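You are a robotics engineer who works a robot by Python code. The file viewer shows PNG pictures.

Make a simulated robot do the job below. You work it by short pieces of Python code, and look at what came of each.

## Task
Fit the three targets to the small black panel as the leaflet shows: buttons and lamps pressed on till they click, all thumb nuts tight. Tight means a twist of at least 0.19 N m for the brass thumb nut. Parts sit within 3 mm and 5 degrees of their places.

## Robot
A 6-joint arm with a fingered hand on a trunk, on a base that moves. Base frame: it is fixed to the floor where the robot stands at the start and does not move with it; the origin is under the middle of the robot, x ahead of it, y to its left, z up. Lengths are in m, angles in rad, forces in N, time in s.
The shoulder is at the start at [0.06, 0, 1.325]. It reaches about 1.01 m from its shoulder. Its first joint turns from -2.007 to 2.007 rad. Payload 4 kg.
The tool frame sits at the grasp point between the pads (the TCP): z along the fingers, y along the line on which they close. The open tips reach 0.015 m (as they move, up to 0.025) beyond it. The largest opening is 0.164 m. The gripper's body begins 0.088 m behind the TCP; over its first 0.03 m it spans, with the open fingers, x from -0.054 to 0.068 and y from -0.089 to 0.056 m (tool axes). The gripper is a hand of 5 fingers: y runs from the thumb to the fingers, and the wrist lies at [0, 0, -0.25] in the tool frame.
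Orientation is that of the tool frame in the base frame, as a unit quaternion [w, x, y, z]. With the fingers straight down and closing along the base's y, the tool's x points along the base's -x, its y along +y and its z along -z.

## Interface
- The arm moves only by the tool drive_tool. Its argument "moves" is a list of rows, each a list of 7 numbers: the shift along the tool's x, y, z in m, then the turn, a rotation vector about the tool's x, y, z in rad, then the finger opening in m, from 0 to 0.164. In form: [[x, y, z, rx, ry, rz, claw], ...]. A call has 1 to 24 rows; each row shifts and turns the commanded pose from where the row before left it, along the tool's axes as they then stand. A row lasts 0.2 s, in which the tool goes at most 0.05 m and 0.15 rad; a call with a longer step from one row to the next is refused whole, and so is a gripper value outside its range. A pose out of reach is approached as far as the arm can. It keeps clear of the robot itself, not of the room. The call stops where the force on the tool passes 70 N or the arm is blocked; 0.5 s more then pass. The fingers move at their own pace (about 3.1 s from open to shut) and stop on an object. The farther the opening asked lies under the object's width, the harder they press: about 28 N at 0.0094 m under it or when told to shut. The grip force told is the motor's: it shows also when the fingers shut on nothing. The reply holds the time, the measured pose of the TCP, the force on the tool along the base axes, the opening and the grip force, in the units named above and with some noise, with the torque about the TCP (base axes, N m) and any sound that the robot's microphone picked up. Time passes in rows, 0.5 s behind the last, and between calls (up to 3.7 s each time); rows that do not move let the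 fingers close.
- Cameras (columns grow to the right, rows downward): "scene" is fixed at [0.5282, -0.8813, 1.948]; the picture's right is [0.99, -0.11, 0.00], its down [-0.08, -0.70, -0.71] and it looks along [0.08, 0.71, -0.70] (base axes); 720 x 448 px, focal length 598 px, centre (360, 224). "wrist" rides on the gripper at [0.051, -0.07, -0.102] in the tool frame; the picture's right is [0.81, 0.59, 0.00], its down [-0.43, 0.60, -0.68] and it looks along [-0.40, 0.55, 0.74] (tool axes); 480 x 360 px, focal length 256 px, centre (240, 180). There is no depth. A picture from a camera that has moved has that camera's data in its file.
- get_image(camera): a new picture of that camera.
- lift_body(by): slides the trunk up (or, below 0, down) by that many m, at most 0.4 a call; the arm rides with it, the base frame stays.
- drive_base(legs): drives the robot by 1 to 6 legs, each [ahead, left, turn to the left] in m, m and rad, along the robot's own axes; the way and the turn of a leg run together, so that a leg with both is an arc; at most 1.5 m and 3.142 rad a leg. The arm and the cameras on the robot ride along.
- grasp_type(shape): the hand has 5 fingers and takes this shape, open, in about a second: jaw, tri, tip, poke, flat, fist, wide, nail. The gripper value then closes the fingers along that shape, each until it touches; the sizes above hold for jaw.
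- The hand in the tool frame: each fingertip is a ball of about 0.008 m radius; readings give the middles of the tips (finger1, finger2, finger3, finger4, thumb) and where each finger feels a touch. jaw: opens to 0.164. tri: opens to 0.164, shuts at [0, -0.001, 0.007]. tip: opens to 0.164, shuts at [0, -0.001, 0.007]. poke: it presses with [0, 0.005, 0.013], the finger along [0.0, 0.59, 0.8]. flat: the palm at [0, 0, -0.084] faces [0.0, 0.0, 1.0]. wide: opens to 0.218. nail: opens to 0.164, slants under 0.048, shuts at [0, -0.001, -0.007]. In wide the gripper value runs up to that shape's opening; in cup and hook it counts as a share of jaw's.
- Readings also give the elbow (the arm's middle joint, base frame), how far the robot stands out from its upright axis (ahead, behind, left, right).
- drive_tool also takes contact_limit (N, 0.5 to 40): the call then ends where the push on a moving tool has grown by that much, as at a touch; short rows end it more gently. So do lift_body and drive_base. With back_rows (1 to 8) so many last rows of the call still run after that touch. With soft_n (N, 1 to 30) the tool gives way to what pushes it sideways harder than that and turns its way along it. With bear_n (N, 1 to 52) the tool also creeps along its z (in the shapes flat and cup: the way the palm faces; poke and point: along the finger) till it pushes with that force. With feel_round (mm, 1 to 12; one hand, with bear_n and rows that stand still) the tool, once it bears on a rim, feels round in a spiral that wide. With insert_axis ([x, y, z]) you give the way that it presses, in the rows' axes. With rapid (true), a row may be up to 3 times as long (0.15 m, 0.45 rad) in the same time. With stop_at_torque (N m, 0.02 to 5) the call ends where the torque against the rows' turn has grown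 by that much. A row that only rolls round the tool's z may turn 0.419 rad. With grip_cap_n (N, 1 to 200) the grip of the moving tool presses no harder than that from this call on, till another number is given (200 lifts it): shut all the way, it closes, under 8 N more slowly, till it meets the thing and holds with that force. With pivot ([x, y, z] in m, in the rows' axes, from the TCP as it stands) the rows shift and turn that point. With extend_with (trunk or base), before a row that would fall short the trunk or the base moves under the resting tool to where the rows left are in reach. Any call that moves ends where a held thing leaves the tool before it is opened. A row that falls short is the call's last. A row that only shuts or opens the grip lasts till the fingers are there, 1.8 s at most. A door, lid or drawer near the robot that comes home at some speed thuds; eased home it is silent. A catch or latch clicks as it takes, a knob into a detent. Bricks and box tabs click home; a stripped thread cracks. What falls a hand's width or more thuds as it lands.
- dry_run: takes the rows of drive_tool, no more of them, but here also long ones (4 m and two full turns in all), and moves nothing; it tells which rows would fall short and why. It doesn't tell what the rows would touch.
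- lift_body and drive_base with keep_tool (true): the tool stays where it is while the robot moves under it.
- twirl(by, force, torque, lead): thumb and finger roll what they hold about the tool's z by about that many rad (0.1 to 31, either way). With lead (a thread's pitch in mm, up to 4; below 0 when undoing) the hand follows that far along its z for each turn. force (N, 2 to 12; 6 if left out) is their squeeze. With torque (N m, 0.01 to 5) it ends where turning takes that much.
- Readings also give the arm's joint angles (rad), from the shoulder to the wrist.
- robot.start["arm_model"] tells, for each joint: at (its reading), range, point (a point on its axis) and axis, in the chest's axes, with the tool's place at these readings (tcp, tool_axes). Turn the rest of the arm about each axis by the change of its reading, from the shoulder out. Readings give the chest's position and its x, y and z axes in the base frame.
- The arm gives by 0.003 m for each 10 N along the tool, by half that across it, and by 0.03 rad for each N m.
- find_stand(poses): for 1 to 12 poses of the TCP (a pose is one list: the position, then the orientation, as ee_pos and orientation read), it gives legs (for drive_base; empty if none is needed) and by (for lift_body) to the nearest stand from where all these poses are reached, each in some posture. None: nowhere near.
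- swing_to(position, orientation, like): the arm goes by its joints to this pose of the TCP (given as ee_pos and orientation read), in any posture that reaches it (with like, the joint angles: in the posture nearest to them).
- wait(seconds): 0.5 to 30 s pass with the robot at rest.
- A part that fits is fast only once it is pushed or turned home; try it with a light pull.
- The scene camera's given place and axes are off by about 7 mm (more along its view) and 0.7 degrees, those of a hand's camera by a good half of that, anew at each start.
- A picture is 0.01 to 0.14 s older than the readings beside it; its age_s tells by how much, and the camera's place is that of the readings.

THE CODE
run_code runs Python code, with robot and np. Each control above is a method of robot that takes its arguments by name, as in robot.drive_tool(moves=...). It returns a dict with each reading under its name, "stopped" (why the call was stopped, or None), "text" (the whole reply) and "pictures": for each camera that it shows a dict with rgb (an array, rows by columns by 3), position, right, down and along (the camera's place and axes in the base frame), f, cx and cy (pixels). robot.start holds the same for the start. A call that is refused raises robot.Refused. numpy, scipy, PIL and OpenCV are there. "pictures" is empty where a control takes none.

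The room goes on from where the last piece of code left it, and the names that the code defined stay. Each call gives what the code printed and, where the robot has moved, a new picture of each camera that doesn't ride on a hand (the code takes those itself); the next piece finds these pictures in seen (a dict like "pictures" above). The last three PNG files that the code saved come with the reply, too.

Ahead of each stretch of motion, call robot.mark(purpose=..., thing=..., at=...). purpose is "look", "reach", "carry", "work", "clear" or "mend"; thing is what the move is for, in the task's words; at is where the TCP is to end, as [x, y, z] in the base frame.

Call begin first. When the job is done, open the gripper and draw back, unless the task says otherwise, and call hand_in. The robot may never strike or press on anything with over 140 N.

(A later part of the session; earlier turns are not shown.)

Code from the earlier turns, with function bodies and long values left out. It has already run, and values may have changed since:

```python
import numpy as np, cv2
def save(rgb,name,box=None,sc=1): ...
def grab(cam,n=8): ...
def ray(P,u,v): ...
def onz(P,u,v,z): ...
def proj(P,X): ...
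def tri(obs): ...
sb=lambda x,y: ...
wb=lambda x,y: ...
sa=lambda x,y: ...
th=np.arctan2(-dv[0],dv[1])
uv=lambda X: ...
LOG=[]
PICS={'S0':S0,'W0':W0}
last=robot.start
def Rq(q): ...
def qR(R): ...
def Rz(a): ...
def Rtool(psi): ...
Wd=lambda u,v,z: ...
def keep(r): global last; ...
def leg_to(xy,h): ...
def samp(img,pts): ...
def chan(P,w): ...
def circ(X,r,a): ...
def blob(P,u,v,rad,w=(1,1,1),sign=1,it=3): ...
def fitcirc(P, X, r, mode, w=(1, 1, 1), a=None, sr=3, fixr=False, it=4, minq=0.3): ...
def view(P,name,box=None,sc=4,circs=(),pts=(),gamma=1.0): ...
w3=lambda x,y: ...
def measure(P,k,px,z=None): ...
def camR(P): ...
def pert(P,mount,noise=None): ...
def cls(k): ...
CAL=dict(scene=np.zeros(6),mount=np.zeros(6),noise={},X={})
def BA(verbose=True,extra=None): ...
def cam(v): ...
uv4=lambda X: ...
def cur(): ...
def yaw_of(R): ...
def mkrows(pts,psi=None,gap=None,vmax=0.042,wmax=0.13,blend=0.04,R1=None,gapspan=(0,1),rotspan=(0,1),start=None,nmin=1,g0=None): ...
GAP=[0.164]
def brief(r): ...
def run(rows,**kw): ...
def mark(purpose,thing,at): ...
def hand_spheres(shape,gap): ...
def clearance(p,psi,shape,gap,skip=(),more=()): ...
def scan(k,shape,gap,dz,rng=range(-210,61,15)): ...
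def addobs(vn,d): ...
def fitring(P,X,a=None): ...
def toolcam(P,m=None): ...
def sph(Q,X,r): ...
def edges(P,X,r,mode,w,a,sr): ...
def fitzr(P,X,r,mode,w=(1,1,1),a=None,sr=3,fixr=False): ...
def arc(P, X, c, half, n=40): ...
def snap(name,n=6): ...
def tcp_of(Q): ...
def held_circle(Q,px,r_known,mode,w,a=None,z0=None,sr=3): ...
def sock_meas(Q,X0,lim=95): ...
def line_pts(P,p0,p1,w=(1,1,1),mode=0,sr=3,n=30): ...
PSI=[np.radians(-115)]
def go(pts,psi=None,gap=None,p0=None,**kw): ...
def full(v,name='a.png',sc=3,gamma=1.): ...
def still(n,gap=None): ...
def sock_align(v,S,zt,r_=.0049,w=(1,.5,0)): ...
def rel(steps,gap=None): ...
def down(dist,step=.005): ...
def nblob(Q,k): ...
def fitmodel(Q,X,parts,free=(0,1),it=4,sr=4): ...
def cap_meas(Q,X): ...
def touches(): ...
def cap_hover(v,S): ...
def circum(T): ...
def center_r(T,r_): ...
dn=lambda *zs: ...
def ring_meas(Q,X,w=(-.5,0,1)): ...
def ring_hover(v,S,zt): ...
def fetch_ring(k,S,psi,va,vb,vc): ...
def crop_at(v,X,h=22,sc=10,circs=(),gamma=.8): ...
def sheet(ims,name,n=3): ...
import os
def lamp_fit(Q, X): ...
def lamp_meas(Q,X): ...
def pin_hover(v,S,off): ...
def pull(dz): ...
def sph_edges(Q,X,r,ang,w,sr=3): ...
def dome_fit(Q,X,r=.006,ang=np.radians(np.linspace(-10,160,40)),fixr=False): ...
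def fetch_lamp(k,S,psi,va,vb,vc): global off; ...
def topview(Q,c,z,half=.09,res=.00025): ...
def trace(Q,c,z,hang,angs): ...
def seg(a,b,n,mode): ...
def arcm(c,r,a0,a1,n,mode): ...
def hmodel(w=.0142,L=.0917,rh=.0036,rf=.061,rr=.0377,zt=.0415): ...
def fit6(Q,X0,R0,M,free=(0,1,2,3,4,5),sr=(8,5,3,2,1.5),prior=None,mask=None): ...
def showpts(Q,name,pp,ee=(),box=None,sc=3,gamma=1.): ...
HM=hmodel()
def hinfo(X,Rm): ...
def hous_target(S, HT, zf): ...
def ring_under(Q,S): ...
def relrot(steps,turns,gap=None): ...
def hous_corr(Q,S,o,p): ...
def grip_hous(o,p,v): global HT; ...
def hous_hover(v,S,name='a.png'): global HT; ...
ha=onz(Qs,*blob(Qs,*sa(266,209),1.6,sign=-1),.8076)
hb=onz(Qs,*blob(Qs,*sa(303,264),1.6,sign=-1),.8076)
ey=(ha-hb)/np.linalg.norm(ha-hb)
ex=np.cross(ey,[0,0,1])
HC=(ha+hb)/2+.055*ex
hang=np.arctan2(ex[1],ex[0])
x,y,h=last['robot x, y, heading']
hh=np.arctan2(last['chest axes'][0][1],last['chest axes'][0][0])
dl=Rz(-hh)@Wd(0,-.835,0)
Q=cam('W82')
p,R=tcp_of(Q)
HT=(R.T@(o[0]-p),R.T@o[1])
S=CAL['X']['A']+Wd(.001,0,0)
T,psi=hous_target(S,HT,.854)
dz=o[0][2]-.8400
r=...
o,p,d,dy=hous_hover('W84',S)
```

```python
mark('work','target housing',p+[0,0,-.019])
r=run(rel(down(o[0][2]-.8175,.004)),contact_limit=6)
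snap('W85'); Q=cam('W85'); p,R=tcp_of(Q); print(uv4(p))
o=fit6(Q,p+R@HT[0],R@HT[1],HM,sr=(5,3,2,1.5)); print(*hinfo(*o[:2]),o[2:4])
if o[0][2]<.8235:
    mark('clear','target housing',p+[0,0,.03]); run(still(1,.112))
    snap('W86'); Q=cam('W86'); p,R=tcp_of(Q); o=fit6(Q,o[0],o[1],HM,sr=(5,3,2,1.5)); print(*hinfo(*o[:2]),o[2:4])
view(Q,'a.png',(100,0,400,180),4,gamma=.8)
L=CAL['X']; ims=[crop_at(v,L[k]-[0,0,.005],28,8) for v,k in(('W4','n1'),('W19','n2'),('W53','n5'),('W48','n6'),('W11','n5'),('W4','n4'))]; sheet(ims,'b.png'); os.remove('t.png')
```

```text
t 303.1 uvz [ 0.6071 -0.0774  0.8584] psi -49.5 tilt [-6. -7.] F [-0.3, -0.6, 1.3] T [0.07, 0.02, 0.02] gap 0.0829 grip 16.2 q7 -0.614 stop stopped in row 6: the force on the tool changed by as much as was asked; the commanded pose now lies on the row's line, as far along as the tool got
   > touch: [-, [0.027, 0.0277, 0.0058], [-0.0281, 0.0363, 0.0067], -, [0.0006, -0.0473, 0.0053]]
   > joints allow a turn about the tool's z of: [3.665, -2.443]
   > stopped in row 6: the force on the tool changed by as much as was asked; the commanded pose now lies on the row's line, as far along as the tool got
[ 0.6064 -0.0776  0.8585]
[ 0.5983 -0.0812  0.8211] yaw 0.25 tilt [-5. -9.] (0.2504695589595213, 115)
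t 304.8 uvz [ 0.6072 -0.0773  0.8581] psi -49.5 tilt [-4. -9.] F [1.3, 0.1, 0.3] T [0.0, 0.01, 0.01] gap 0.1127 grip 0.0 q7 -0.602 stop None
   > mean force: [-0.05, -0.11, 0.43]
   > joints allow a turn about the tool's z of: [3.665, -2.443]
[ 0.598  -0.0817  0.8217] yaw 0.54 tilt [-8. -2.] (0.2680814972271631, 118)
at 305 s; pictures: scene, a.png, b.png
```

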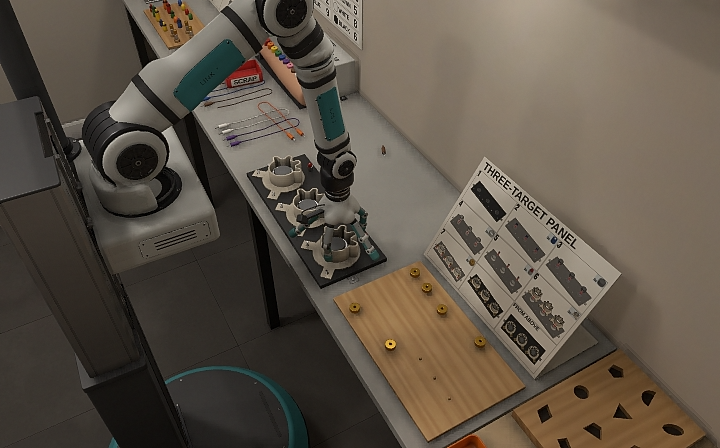

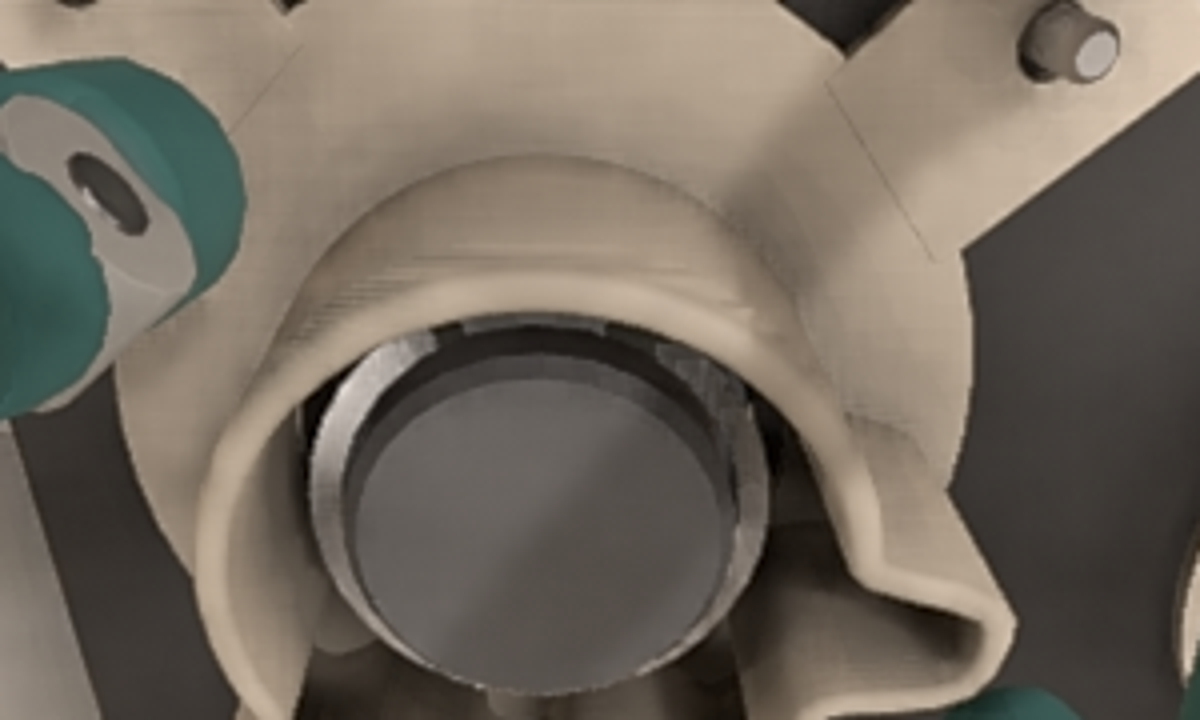

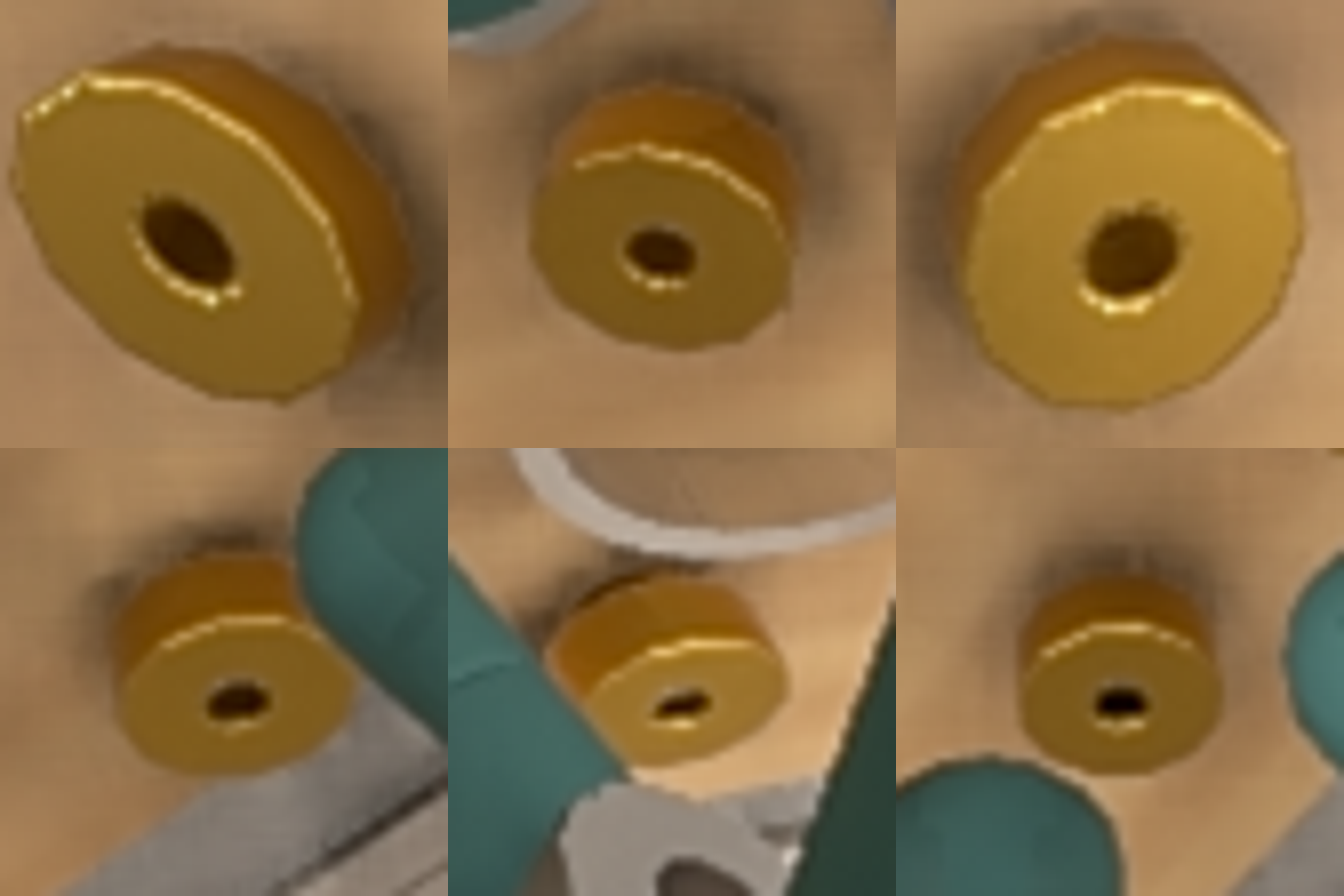

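```python
T=toolcam(PICS['W7'])
def on_finger_plane(px,azd,lat):
    a=np.radians(azd); e=np.array([np.cos(a),np.sin(a),0]); n=np.array([-e[1],e[0],0]); n*=np.sign(n@T['position'])
    o_,d_=ray(T,*px); X=o_+d_*(lat-o_@n)/(d_@n); return round(X@e,4),round(X[2],4)
print('R=.017 tips',PICS['W7']['tips'][[1,4]])
for lat in(.007,.009,.011):
    print(lat,'f2 dip',on_finger_plane(w3(941,548),54,lat),'f2 pip',on_finger_plane(w3(1090,722),54,lat),'thumb dip',on_finger_plane(w3(641,402),-90,lat),'thumb pip',on_finger_plane(w3(467,385),-90,lat))
print('gap .038',PICS['W11']['tips'][[1,4]])
for lat in(.009,):
    print(lat,'f2 dip',on_finger_plane(w3(990,563),54,lat),'f2 pip',on_finger_plane(w3(1140,740),54,lat),'thumb dip',on_finger_plane(w3(592,352),-90,lat),'thumb pip',on_finger_plane(w3(386,326),-90,lat))
print(robot.twirl.__doc__)
```

```text
R=.017 tips [[ 0.0114  0.0138  0.0064]
 [ 0.0006 -0.017   0.0064]]
0.007 f2 dip (np.float64(0.0348), np.float64(-0.0096)) f2 pip (np.float64(0.0507), np.float64(-0.0399)) thumb dip (np.float64(0.0284), np.float64(-0.0144)) thumb pip (np.float64(0.0504), np.float64(-0.0393))
0.009 f2 dip (np.float64(0.0331), np.float64(-0.0122)) f2 pip (np.float64(0.0485), np.float64(-0.0416)) thumb dip (np.float64(0.0303), np.float64(-0.0187)) thumb pip (np.float64(0.0512), np.float64(-0.0424))
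0.011 f2 dip (np.float64(0.0314), np.float64(-0.0148)) f2 pip (np.float64(0.0463), np.float64(-0.0433)) thumb dip (np.float64(0.0322), np.float64(-0.0229)) thumb pip (np.float64(0.052), np.float64(-0.0454))
gap .038 [[ 0.0159  0.0222  0.0073]
 [ 0.0006 -0.0263  0.0067]]
0.009 f2 dip (np.float64(0.0417), np.float64(-0.013)) f2 pip (np.float64(0.0559), np.float64(-0.043)) thumb dip (np.float64(0.0392), np.float64(-0.0191)) thumb pip (np.float64(0.0591), np.float64(-0.044))
None
at 305 s; pictures: none, as the robot has not moved
```

```python
X=CAL['X']['n1']; p=cur()[0]
mark('reach','thumb nut',X)
go([p+[0,0,.065],Wd(.555,-.215,.925)],psi=-85,p0=p,blend=.04,vmax=.036,rotspan=(.25,1))
r=keep(robot.grasp_type(shape='tip')); GAP[0]=.164; brief(r); print(r['fingertips'])
snap('W87'); full('W87'); S3=grab('scene',6); PICS['S3']=S3; view(S3,'b.png',(230,130,440,330),6)
```

```text
t 307.2 uvz [ 0.5562 -0.2158  0.9279] psi -84.9 tilt [-1. -6.] F [-0.1, -0.6, -0.4] T [0.03, 0.0, 0.01] gap 0.1127 grip 0.0 q7 -0.354 stop None
   > joints allow a turn about the tool's z of: [3.316, -2.618]
t 308.1 uvz [ 0.5563 -0.2157  0.9279] psi -84.8 tilt [-1. -6.] F [0.5, -0.8, -0.5] T [-0.01, 0.0, 0.03] gap 0.1624 grip 0.1 q7 -0.351 stop None
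[[0.1089, -0.0348, -0.0073], [0.0533, 0.0734, 0.0068], [-0.0534, 0.0738, 0.0078], [-0.1114, -0.0365, -0.0085], [0.0, -0.0898, 0.0069]]
at 308 s; pictures: scene, a.png, b.png
```

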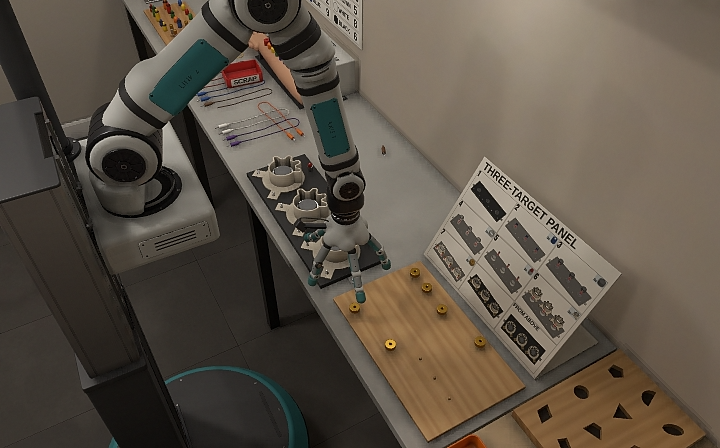

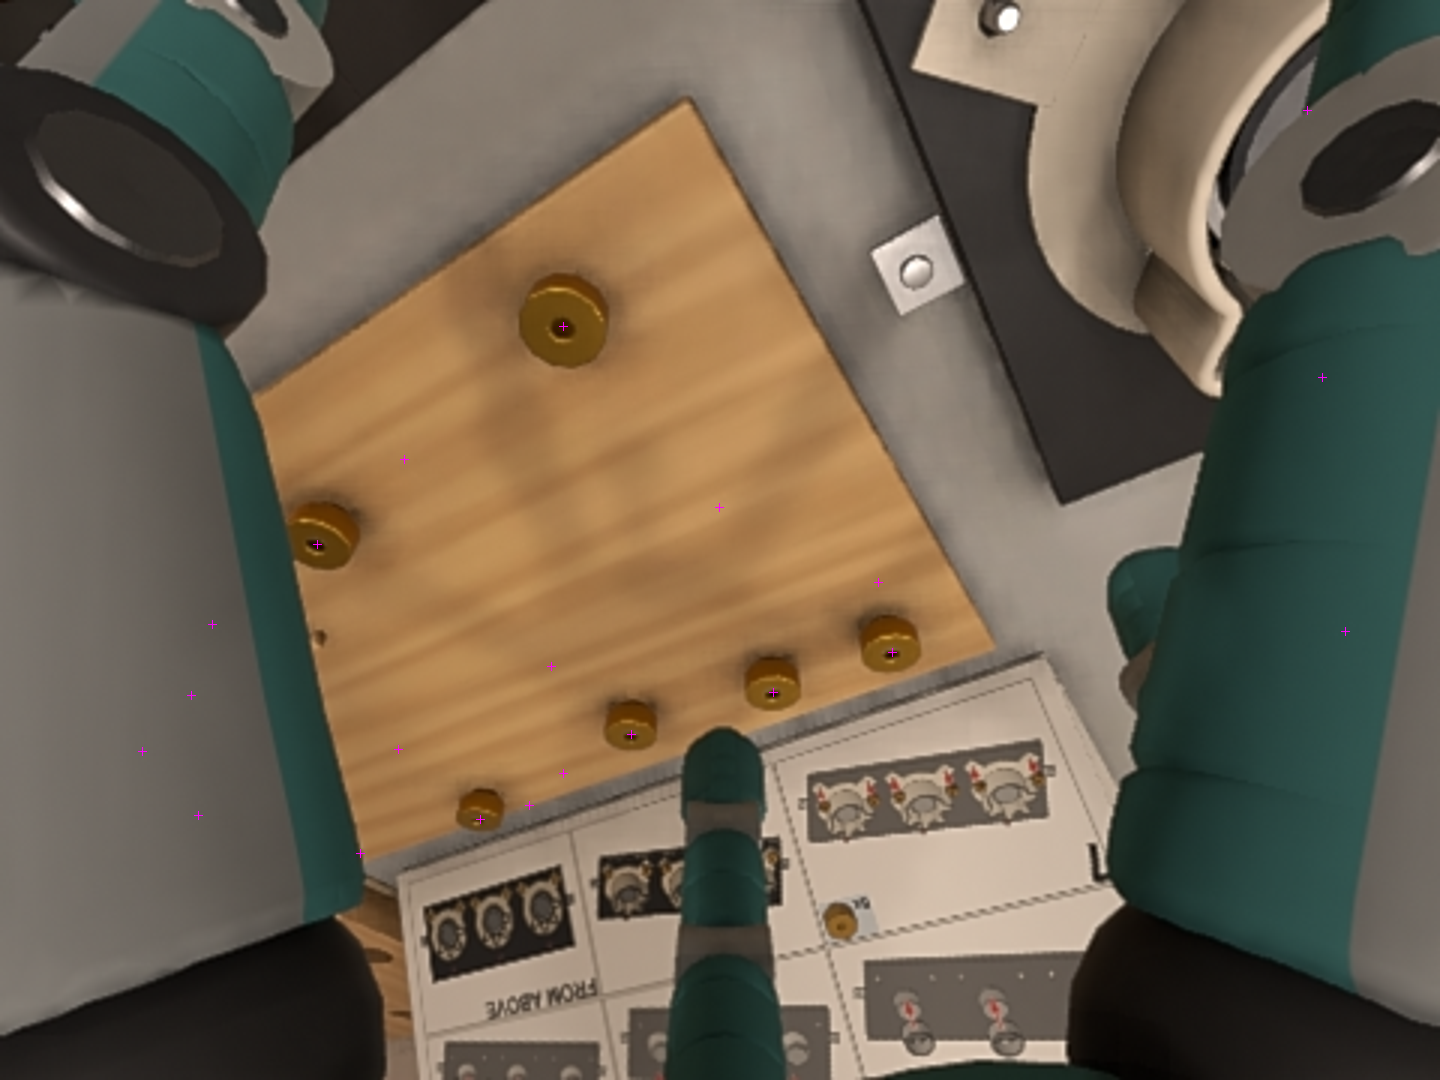

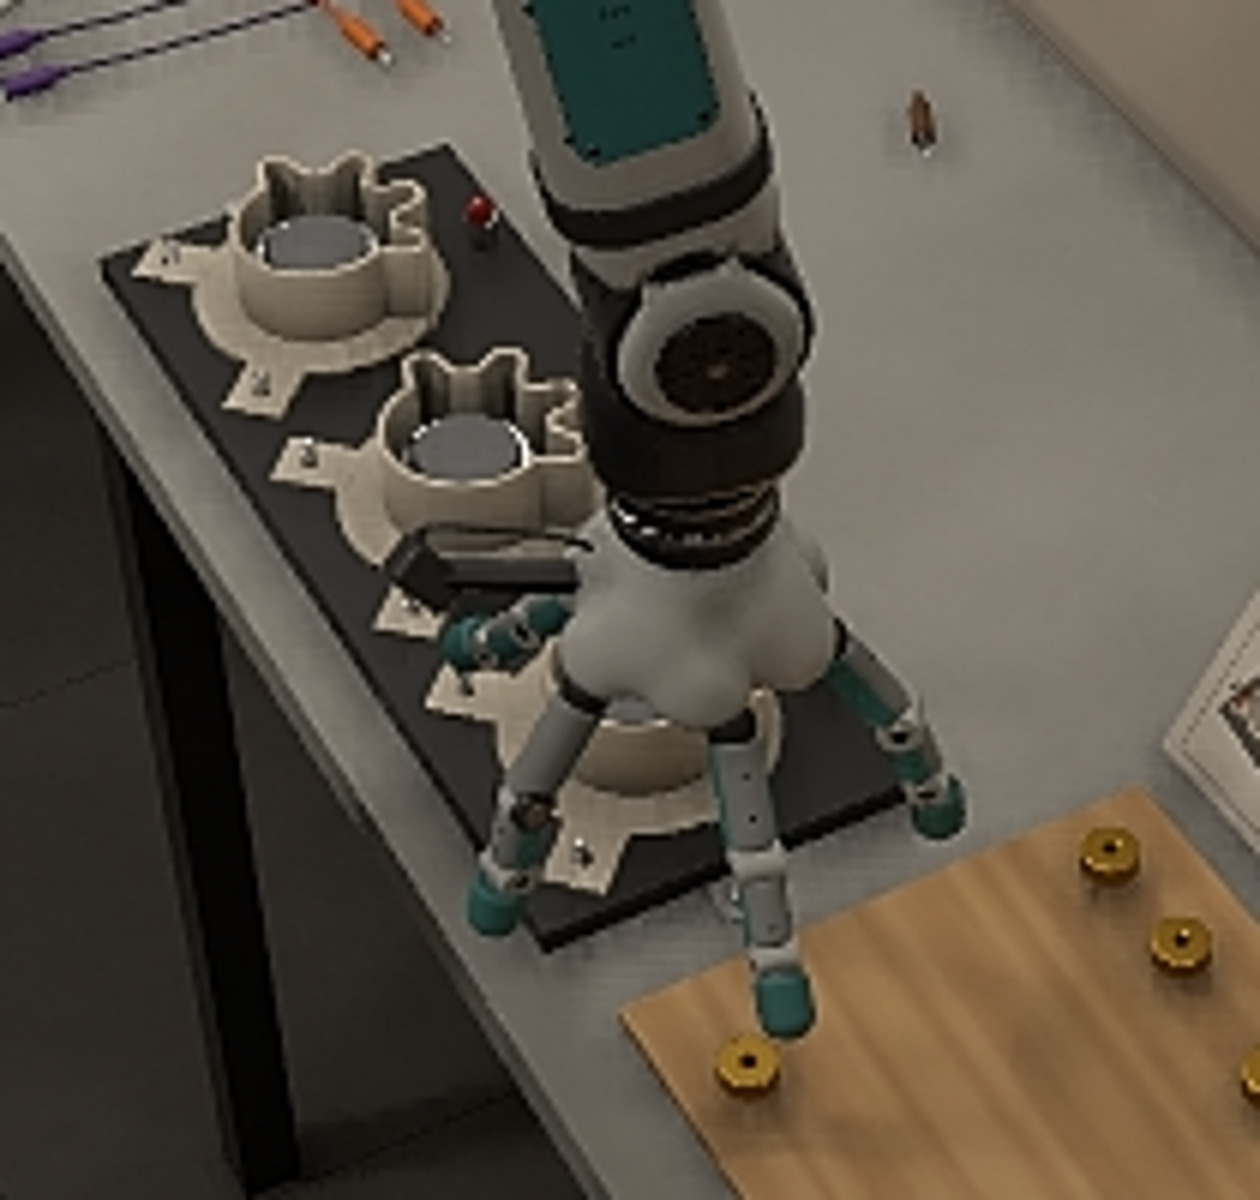

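```python
import inspect
print(robot.start['arm_model'])
print(CAL['X'].keys())
full('W87','a.png',2)
full('S3','b.png',2)
```

```text
{'at': [0.54472, 0.36634, 0.0, 2.09178, 0.0, 0.68347, -2.11551], 'range': [[-1.95477, 1.95477], [-0.31416, 2.70526], [0.0, 0.0], [0.03491, 2.56563], [-2.86234, 2.86234], [-1.41372, 1.41372], [-3.00197, 3.00197]], 'point': [[0.0587, 0.0, -0.0996], [0.0586, 0.0, 0.0004], [0.0909, -0.0197, 0.0992], [0.1975, -0.0843, 0.3159], [0.2932, -0.1423, 0.2403], [0.442, -0.2323, 0.0274], [0.442, -0.2323, -0.0426]], 'axis': [[0.001, 0.0, -1.0], [0.5181, 0.8553, 0.0006], [0.0, 0.0, 0.0], [0.5181, 0.8553, 0.0006], [0.541, -0.3272, -0.7748], [0.5181, 0.8553, 0.0005], [0.001, 0.0, -1.0]], 'slides': [False, False, False, False, False, False, False], 'tcp': [0.4422, -0.2323, -0.2226], 'tool_axes': [[-1.0, -0.0001, -0.001], [-0.0001, 1.0, 0.0], [0.001, 0.0, -1.0]]}
dict_keys(['A', 'B', 'C', 'b1', 'b2', 'b3', 'c1', 'c2', 'c3', 'h1a', 'h1b', 'h2a', 'h2b', 'l1', 'l2', 'l3', 'n1', 'n2', 'n3', 'n4', 'n5', 'n6', 'pA', 'pB', 'pC', 'r1', 'r2', 'r3'])
at 308 s; pictures: a.png, b.png
```

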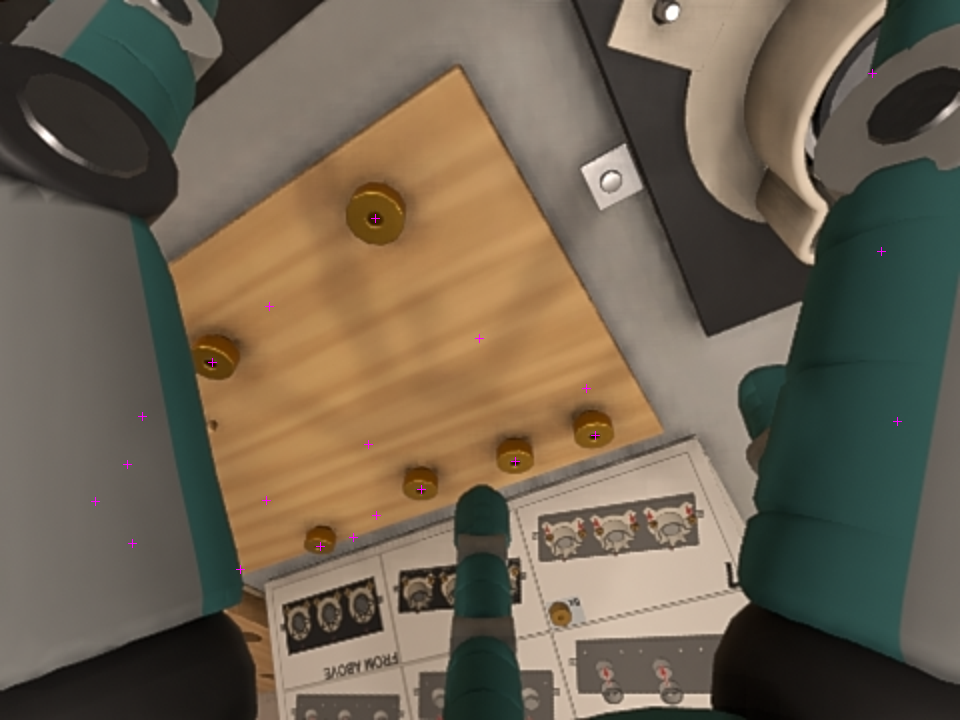

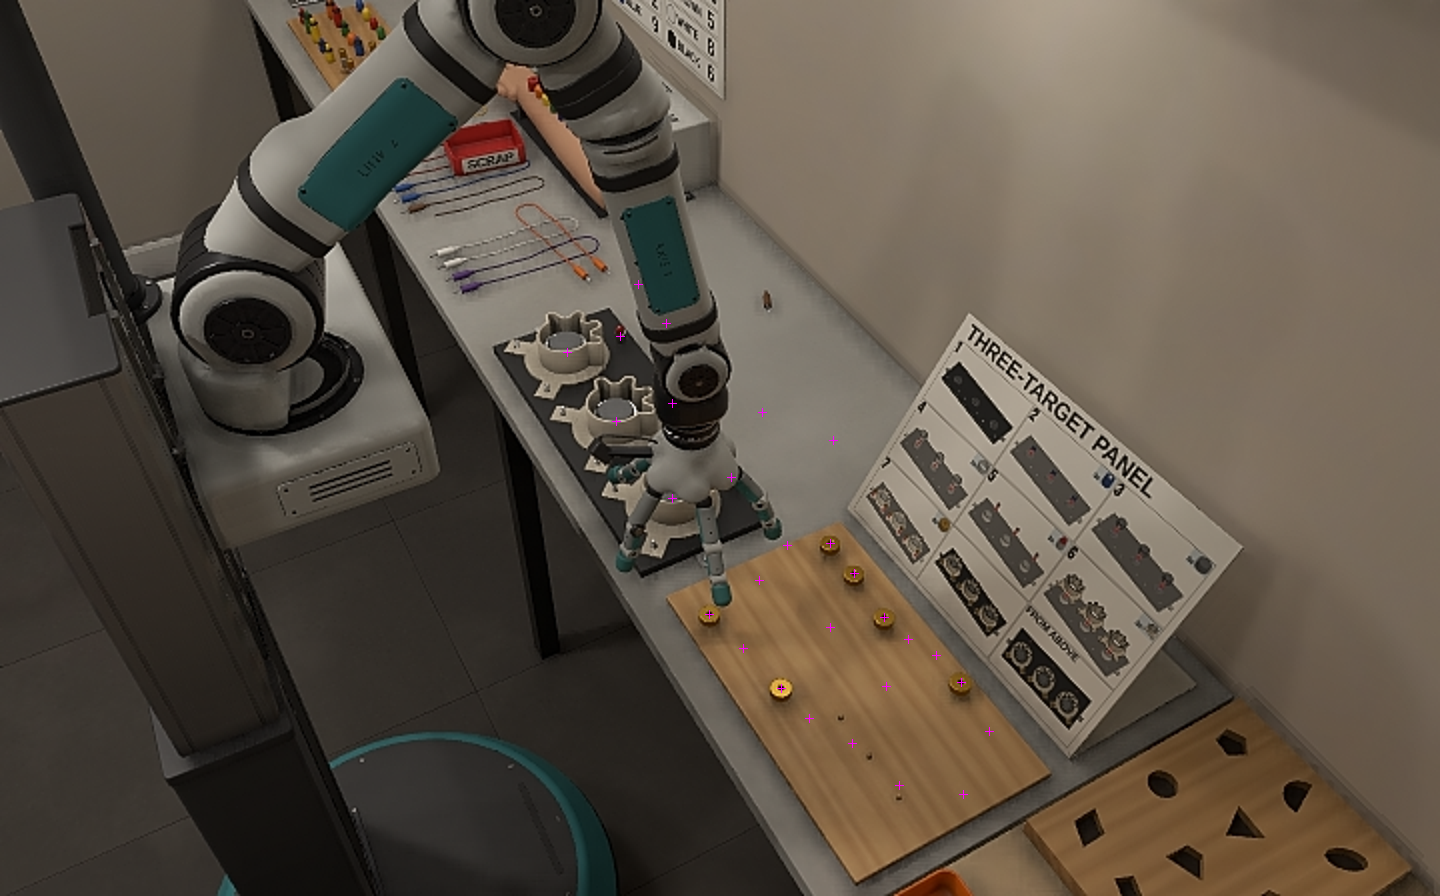

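```python
ang=np.radians([-18,54,126,198,270])
print(list(robot.start.keys()))
print(len(LOG))
for L in LOG:
    if 'fingertips' not in L: continue
    T=np.array(L['fingertips']); off=-T[:,0]*np.sin(ang)+T[:,1]*np.cos(ang); R_=T[:,0]*np.cos(ang)+T[:,1]*np.sin(ang)
    print(L['clock'],L['shape'],'gap %.3f'%L['finger_gap'],'grip %4.1f'%L['grasp_force'],'off',(off*1e3).round(1),'R',(R_*1e3).round(0),'z',(T[:,2]*1e3).round(0))
```

```text
3 off [-0.5 -2.4  1.4 -0.5 -0.2] R [94. 26. 29. 94. 30.] z [5. 4. 4. 5. 6.]
111.0 tri gap 0.047 grip 28.5 off [-0.5 -1.8  0.5 -0.5 -0.1] R [94. 28. 30. 94. 29.] z [5. 5. 5. 5. 6.]
111.7 tri gap 0.047 grip 27.4 off [-0.5 -1.8  0.5 -0.5 -0.1] R [94. 28. 30. 94. 29.] z [5. 5. 5. 5. 6.]
114.2 tri gap 0.065 grip  0.0 off [-0.4  0.3  1.6 -0.2  0.4] R [113.  40.  41. 117.  40.] z [-6.  7.  6. -8.  6.]
119.2 tri gap 0.065 grip  0.1 off [-0.4  0.3  1.6 -0.   0.4] R [113.  40.  41. 120.  40.] z [ -6.   7.   6. -11.   6.]
123.1 tri gap 0.043 grip 27.8 off [-0.1  0.4  0.3 -0.2  0. ] R [ 94.  29.  29. 101.  29.] z [5. 6. 6. 2. 6.]
128.2 tri gap 0.043 grip 28.3 off [-0.1  0.4 -0.4 -0.2  0. ] R [ 94.  29.  28. 101.  29.] z [5. 6. 6. 2. 6.]
130.2 tri gap 0.043 grip 27.6 off [-0.1  0.4  0.4 -0.2  0. ] R [ 94.  29.  28. 101.  29.] z [5. 6. 6. 2. 6.]
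130.8 tri gap 0.043 grip 27.3 off [-0.1  0.4  0.4 -0.2  0. ] R [ 94.  29.  28. 101.  29.] z [5. 6. 6. 2. 6.]
132.9 tri gap 0.064 grip  0.0 off [-0.5 -0.5  0.3  0.5  0.4] R [115.  40.  40. 119.  40.] z [ -7.   7.   8. -11.   7.]
135.4 tri gap 0.073 grip  0.1 off [ 0.1  1.1 -0.1  0.5 -0.2] R [116.  45.  46. 119.  45.] z [-10.   8.   7. -11.   7.]
138.3 tri gap 0.056 grip 13.9 off [-0.3  0.3  0.5 -0.4  0.2] R [104.  36.  34. 104.  34.] z [ 1.  5.  6. -1.  7.]
142.8 tri gap 0.056 grip 14.2 off [ 0.7 -0.6  0.5  0.5  0.2] R [105.  35.  34. 100.  34.] z [-0.  6.  5.  2.  7.]
143.5 tri gap 0.056 grip 14.3 off [ 0.7 -0.6  0.5  0.5  0.2] R [105.  35.  34. 100.  34.] z [-0.  6.  5.  2.  7.]
145.9 tri gap 0.056 grip 13.6 off [0.7 0.4 0.7 0.5 0.1] R [105.  36.  35. 100.  33.] z [-0.  6.  6.  2.  6.]
147.6 tri gap 0.074 grip  0.2 off [ 0.2 -0.   0.6 -0.1 -0.7] R [114.  47.  45. 115.  45.] z [-7.  7.  7. -8.  7.]
152.7 tri gap 0.074 grip  0.1 off [ 1.4 -0.   0.6 -0.7 -0.7] R [118.  47.  45. 118.  45.] z [-11.   7.   7. -11.   7.]
155.5 tri gap 0.054 grip 14.1 off [-0.2 -0.1 -0.1  0.4  0. ] R [104.  34.  35. 103.  34.] z [0. 6. 6. 1. 6.]
160.2 tri gap 0.054 grip 13.7 off [-0.3 -0.1 -0.1  0.9  0. ] R [95. 34. 35. 94. 34.] z [5. 6. 6. 5. 6.]
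162.7 tri gap 0.054 grip 14.1 off [-0.3 -0.1 -0.1  0.9 -0.3] R [95. 34. 35. 94. 33.] z [5. 6. 6. 5. 5.]
164.4 tri gap 0.073 grip  0.0 off [ 0.1  0.  -0.2 -0.2  0.3] R [118.  45.  45. 119.  45.] z [-10.   7.   8. -11.   6.]
169.2 tri gap 0.073 grip  0.1 off [-1.   0.  -0.2  0.   0.3] R [118.  45.  45. 117.  45.] z [-11.   7.   8. -10.   6.]
172.0 tri gap 0.054 grip 14.2 off [ 0.4  0.   0.5  0.5 -0.2] R [100.  34.  35. 102.  34.] z [2. 7. 6. 1. 7.]
176.5 tri gap 0.054 grip 13.7 off [ 0.1  0.  -0.3 -0.4 -0.2] R [103.  34.  35.  98.  34.] z [1. 7. 5. 5. 7.]
178.8 tri gap 0.054 grip 14.5 off [ 0.1  0.  -0.3 -0.4 -0.2] R [103.  34.  35.  98.  34.] z [1. 7. 5. 5. 7.]
180.4 tri gap 0.054 grip 14.2 off [ 0.1 -0.6 -0.3 -0.4 -0.2] R [103.  34.  35.  98.  34.] z [1. 6. 5. 5. 7.]
182.2 tri gap 0.075 grip  0.0 off [ 0.7 -0.5  1.4 -0.5  0.3] R [118.  44.  45. 114.  45.] z [-10.   7.   6.  -6.   6.]
186.3 tri gap 0.026 grip  0.1 off [ 0.4 -0.6  0.4  0.5  0.1] R [119.  21.  20. 118.  21.] z [-11.   8.   7. -11.   5.]
189.3 tri gap 0.013 grip 18.0 off [ 0.3 -0.7 -0.4  0.3 -0.3] R [100.  13.  11. 101.  14.] z [2. 6. 6. 2. 5.]
194.9 tri gap 0.014 grip 18.0 off [ 0.3 -0.9 -0.4 -0.7 -0.3] R [96. 13. 11. 95. 14.] z [5. 4. 6. 5. 5.]
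197.3 tri gap 0.014 grip 18.0 off [ 0.3  0.1 -0.4 -0.7  0.2] R [96. 13. 11. 95. 12.] z [5. 5. 6. 5. 5.]
198.7 tri gap 0.014 grip 18.4 off [ 0.3  0.1  0.9 -0.7 -0.3] R [96. 13. 13. 95. 12.] z [5. 5. 6. 5. 4.]
199.6 tri gap 0.014 grip 18.0 off [ 0.3  0.1  0.9 -0.7  0.1] R [96. 13. 13. 95. 11.] z [5. 5. 6. 5. 6.]
200.4 tri gap 0.013 grip 18.2 off [ 0.3  0.1 -0.2 -0.7  0.1] R [96. 13. 12. 95. 11.] z [5. 5. 6. 5. 6.]
202.3 tri gap 0.026 grip  0.0 off [ 0.5 -0.2 -0.1  0.7  0.4] R [117.  20.  21. 116.  21.] z [-9.  6.  6. -8.  6.]
208.0 tri gap 0.027 grip  0.0 off [-0.2 -0.  -0.1 -0.6  0.4] R [118.  21.  21. 119.  21.] z [-10.   6.   6. -11.   6.]
211.3 tri gap 0.013 grip 12.6 off [ 0.6 -0.1 -0.3  0.4 -0.3] R [102.  12.  14. 102.  13.] z [1. 6. 5. 2. 6.]
216.7 tri gap 0.013 grip 12.6 off [-0.5 -0.1  0.5  0.8 -0.3] R [100.  12.  13.  93.  13.] z [3. 6. 6. 5. 6.]
219.4 tri gap 0.013 grip 17.8 off [-0.5 -0.1  0.6  0.8 -0.3] R [100.  12.  14.  93.  13.] z [3. 6. 6. 5. 6.]
220.2 tri gap 0.013 grip 17.6 off [-0.5 -0.1  0.6  0.8 -0.3] R [100.  12.  14.  93.  13.] z [3. 6. 6. 5. 6.]
222.6 tri gap 0.026 grip  0.1 off [-0.5  0.3 -0.5  0.4  0.1] R [118.  20.  21. 118.  21.] z [ -9.   6.   6. -10.   7.]
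228.3 tri gap 0.026 grip  0.1 off [-0.   0.3 -0.5  0.8  0.1] R [119.  20.  21. 116.  21.] z [-11.   6.   6.  -8.   7.]
231.5 tri gap 0.012 grip 18.3 off [ 0.4 -0.  -0.1 -0.2 -0.5] R [100.  13.  14. 101.  13.] z [2. 6. 6. 2. 5.]
236.8 tri gap 0.013 grip 18.0 off [-0.3  0.6 -0.1  0.4 -0.5] R [ 93.  13.  14. 100.  13.] z [5. 7. 6. 3. 5.]
239.6 tri gap 0.013 grip 17.8 off [-0.3 -0.  -0.1  0.4 -0.5] R [ 93.  14.  14. 100.  13.] z [5. 6. 6. 3. 5.]
240.5 tri gap 0.013 grip 18.2 off [-0.3 -0.  -0.1  0.4 -0.5] R [ 93.  14.  14. 100.  13.] z [5. 6. 6. 3. 5.]
242.0 tri gap 0.028 grip  0.1 off [ 0.8  0.5 -0.4  0.2  0.5] R [118.  21.  22. 116.  22.] z [-10.   7.   7.  -8.   6.]
244.9 tri gap 0.084 grip  0.1 off [ 1.2  0.4  0.2 -0.7  0.2] R [119.  49.  50. 119.  51.] z [-11.   7.   7. -11.   6.]
248.5 tri gap 0.117 grip  0.1 off [ 1.2  0.6  0.  -0.7 -0.1] R [119.  67.  67. 119.  66.] z [-11.   6.   7. -11.   7.]
250.6 tri gap 0.083 grip 16.2 off [ 0.6  2.3 -1.1  0.   0.1] R [104.  42.  52. 104.  51.] z [-0.  5.  7. -0.  7.]
254.5 tri gap 0.083 grip 16.0 off [0.4 0.9 0.2 0.6 0. ] R [94. 42. 51. 93. 52.] z [5. 6. 7. 5. 7.]
255.7 tri gap 0.083 grip 15.8 off [0.4 0.9 0.2 0.6 0. ] R [94. 42. 51. 93. 52.] z [5. 6. 7. 5. 7.]
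257.8 tri gap 0.082 grip 16.3 off [0.4 0.1 0.  0.6 0. ] R [94. 42. 50. 93. 52.] z [5. 8. 6. 5. 7.]
259.4 tri gap 0.113 grip  0.0 off [-0.3 -0.   0.4 -0.6  0.2] R [117.  64.  65. 119.  64.] z [-11.   7.   7. -11.   7.]
261.4 tri gap 0.118 grip  0.1 off [-0.1 -0.3  1.  -0.  -0.9] R [119.  67.  67. 118.  67.] z [-12.   8.   7. -10.   8.]
265.8 tri gap 0.118 grip  0.0 off [-0.1 -0.3  1.  -0.  -0.9] R [119.  67.  67. 118.  67.] z [-12.   8.   7. -10.   8.]
270.0 tri gap 0.083 grip 15.8 off [-0.8  0.8 -0.8  0.1  0.1] R [105.  41.  51. 105.  52.] z [ 0.  6.  8. -0.  7.]
273.9 tri gap 0.083 grip 15.7 off [-0.8  0.8  0.1  0.2 -0.2] R [105.  41.  51.  94.  53.] z [0. 6. 6. 5. 6.]
275.1 tri gap 0.083 grip 15.7 off [-0.8 -0.5  0.1  0.2 -0.2] R [105.  42.  51.  94.  53.] z [0. 6. 6. 5. 6.]
277.2 tri gap 0.083 grip 15.8 off [-0.8 -0.5  0.1  0.2 -0.2] R [105.  42.  51.  94.  53.] z [0. 6. 6. 5. 6.]
279.1 tri gap 0.118 grip  0.1 off [-0.   0.4  0.7 -0.6 -0.4] R [118.  67.  67. 118.  67.] z [-10.   7.   7. -10.   6.]
281.8 tri gap 0.118 grip  0.0 off [-0.5  0.4  0.7 -0.5 -0.4] R [119.  67.  67. 119.  67.] z [-11.   7.   7. -10.   6.]
286.1 tri gap 0.118 grip  0.0 off [-0.5  0.4  0.7 -0.5 -0.4] R [119.  67.  67. 119.  67.] z [-11.   7.   7. -10.   6.]
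290.5 tri gap 0.083 grip 15.5 off [-0.4  1.8 -1.2  0.   0.1] R [104.  41.  50. 105.  52.] z [ 0.  6.  7. -0.  7.]
292.6 tri gap 0.082 grip 15.9 off [ 0.1  1.8 -0.   0.2  0.1] R [101.  41.  51.  95.  52.] z [2. 6. 7. 6. 7.]
296.8 tri gap 0.083 grip 15.6 off [ 0.1  0.1 -0.   0.2  0.1] R [101.  40.  51.  95.  52.] z [2. 6. 7. 6. 7.]
299.9 tri gap 0.083 grip 16.0 off [ 0.1  0.1 -0.   0.2  0.1] R [101.  40.  51.  95.  52.] z [2. 6. 7. 6. 7.]
301.1 tri gap 0.083 grip 15.9 off [ 0.1  0.1 -0.   0.2  0.1] R [101.  40.  51.  95.  52.] z [2. 6. 7. 6. 7.]
303.1 tri gap 0.083 grip 16.2 off [ 0.1  0.1 -0.9  0.2 -0.4] R [101.  40.  50.  95.  53.] z [2. 6. 6. 6. 6.]
304.8 tri gap 0.113 grip  0.0 off [ 0.6 -0.1 -0.3 -0.5  0.2] R [114.  64.  64. 116.  65.] z [-7.  7.  8. -9.  7.]
307.2 tri gap 0.113 grip  0.0 off [ 0.6 -0.1 -0.3 -0.4  0.1] R [114.  64.  64. 116.  63.] z [-7.  7.  8. -8.  7.]
308.1 tip gap 0.162 grip  0.1 off [ 0.6  0.  -0.2  0.3  0. ] R [114.  91.  91. 117.  90.] z [-7.  7.  8. -8.  7.]
at 308 s; pictures: none, as the robot has not moved
```

```python
for L in LOG[:75]:
    if 'fingertips' not in L or L['clock']>110: continue
    T=np.array(L['fingertips']); R_=T[:,0]*np.cos(ang)+T[:,1]*np.sin(ang)
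    print(L['clock'],L['shape'],'gap %.3f'%L['finger_gap'],'grip %4.1f'%L['grasp_force'],'R',(R_*1e3).round(0),'z',(T[:,2]*1e3).round(0))
print(list(robot.start.keys()))
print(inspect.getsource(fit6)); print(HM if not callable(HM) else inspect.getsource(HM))
```

```text
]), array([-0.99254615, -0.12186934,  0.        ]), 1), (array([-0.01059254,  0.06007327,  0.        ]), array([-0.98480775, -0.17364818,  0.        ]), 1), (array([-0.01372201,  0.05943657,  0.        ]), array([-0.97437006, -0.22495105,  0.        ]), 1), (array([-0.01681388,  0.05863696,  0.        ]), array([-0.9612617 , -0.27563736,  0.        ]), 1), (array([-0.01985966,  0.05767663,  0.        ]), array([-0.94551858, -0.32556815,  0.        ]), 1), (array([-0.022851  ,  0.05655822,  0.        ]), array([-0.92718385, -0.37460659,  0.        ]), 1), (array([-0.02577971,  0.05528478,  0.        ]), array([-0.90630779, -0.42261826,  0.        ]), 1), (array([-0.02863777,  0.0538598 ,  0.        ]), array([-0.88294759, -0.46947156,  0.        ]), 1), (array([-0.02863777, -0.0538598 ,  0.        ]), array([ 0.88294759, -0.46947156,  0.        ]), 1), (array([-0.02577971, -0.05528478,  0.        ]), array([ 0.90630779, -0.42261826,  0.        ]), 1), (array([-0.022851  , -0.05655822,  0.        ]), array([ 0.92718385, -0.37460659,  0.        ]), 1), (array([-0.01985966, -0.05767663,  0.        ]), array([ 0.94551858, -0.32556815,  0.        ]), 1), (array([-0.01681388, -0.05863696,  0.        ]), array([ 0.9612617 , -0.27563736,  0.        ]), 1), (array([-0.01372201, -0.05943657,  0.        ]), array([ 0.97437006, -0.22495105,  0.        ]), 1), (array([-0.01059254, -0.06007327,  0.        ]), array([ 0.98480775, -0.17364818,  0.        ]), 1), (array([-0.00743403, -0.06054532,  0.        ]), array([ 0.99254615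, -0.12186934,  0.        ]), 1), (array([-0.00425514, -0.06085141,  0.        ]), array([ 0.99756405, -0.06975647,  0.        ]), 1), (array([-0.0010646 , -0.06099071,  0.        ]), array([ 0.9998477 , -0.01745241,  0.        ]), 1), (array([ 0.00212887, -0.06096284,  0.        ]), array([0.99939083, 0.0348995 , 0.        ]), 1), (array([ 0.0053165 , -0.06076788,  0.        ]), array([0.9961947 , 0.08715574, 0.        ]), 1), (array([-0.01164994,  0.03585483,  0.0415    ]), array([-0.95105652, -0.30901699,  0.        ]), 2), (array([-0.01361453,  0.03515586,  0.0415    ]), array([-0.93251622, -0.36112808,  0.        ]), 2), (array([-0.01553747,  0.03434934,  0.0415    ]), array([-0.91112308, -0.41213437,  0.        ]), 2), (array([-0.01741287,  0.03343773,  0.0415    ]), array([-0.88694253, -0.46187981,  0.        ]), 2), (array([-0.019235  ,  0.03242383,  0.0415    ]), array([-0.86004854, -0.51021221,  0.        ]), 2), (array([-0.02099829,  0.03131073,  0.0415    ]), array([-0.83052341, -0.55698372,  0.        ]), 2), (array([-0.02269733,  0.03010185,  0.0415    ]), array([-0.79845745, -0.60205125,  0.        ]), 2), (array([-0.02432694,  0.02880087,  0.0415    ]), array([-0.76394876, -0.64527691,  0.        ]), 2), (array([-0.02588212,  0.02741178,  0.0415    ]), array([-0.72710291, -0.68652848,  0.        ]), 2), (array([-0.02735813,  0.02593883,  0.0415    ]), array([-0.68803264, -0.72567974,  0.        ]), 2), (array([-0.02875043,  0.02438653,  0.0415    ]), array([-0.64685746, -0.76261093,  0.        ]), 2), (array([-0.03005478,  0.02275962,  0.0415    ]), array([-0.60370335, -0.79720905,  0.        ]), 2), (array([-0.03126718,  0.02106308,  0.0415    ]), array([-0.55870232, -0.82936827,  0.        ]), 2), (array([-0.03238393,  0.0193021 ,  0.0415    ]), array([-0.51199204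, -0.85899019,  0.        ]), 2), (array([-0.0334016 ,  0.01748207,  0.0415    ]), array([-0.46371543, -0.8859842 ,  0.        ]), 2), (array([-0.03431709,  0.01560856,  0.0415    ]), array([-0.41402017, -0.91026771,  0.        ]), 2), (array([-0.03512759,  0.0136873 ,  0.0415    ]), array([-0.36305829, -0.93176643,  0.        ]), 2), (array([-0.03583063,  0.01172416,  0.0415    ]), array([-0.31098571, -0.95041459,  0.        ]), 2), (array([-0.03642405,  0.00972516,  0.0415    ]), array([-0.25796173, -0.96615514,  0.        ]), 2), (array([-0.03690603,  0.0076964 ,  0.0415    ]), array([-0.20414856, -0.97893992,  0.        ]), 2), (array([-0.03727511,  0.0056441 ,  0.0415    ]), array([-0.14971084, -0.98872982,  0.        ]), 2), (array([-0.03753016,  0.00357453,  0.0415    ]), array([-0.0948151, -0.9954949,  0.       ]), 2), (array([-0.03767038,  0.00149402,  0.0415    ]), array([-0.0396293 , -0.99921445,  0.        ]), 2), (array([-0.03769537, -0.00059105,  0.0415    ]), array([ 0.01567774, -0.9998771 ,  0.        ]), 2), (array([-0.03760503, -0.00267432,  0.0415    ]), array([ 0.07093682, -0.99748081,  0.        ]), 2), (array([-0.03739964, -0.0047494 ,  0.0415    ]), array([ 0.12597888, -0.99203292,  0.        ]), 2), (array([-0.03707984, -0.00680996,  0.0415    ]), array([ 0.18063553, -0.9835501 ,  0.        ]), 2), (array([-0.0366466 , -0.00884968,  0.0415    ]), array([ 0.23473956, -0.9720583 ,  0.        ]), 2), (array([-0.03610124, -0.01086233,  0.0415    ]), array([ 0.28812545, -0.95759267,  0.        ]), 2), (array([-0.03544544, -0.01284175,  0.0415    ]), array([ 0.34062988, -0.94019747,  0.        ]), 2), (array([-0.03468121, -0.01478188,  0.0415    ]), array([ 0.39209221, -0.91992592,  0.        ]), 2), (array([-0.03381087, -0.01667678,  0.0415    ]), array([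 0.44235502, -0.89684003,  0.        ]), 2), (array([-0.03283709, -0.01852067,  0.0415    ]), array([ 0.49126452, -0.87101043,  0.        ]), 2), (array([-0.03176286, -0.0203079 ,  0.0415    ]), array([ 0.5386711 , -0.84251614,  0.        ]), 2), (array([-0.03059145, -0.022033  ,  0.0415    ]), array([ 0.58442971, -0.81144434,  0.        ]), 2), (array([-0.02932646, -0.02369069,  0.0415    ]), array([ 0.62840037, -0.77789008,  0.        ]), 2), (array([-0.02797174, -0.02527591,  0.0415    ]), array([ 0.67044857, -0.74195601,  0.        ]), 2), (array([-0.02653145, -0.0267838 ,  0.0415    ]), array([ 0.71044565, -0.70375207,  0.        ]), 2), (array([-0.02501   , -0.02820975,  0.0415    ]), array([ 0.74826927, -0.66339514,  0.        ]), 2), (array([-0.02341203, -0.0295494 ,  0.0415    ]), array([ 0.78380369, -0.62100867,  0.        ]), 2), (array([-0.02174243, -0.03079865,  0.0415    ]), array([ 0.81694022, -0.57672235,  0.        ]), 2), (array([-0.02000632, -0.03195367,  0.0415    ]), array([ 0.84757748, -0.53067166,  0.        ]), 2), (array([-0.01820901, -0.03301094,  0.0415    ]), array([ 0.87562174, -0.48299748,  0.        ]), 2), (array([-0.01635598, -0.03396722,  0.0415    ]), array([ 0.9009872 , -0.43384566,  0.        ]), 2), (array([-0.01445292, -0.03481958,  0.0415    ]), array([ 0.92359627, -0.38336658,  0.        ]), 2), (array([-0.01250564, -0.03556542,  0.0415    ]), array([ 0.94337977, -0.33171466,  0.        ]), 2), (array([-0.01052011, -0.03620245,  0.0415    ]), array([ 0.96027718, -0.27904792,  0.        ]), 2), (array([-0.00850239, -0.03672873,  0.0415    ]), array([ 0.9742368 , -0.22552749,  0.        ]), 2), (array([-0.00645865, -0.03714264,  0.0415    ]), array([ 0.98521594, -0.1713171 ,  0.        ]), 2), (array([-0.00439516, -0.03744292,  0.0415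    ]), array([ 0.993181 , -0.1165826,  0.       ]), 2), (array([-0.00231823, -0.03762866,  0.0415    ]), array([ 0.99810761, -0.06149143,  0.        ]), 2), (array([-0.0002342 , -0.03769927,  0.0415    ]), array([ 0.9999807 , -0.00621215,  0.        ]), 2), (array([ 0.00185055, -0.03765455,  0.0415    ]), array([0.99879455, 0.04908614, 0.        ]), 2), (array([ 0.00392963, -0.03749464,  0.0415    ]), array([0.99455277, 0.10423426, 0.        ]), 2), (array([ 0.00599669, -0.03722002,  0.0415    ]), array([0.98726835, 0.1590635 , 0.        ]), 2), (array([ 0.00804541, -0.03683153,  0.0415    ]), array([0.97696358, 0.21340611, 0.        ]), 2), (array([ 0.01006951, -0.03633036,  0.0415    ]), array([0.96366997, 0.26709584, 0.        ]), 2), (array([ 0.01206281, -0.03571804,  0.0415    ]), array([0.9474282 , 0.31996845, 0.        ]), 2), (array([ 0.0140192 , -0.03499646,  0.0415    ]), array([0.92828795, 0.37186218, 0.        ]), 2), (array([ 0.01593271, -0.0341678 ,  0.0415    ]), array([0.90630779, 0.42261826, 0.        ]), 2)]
at 308 s; pictures: none, as the robot has not moved
```

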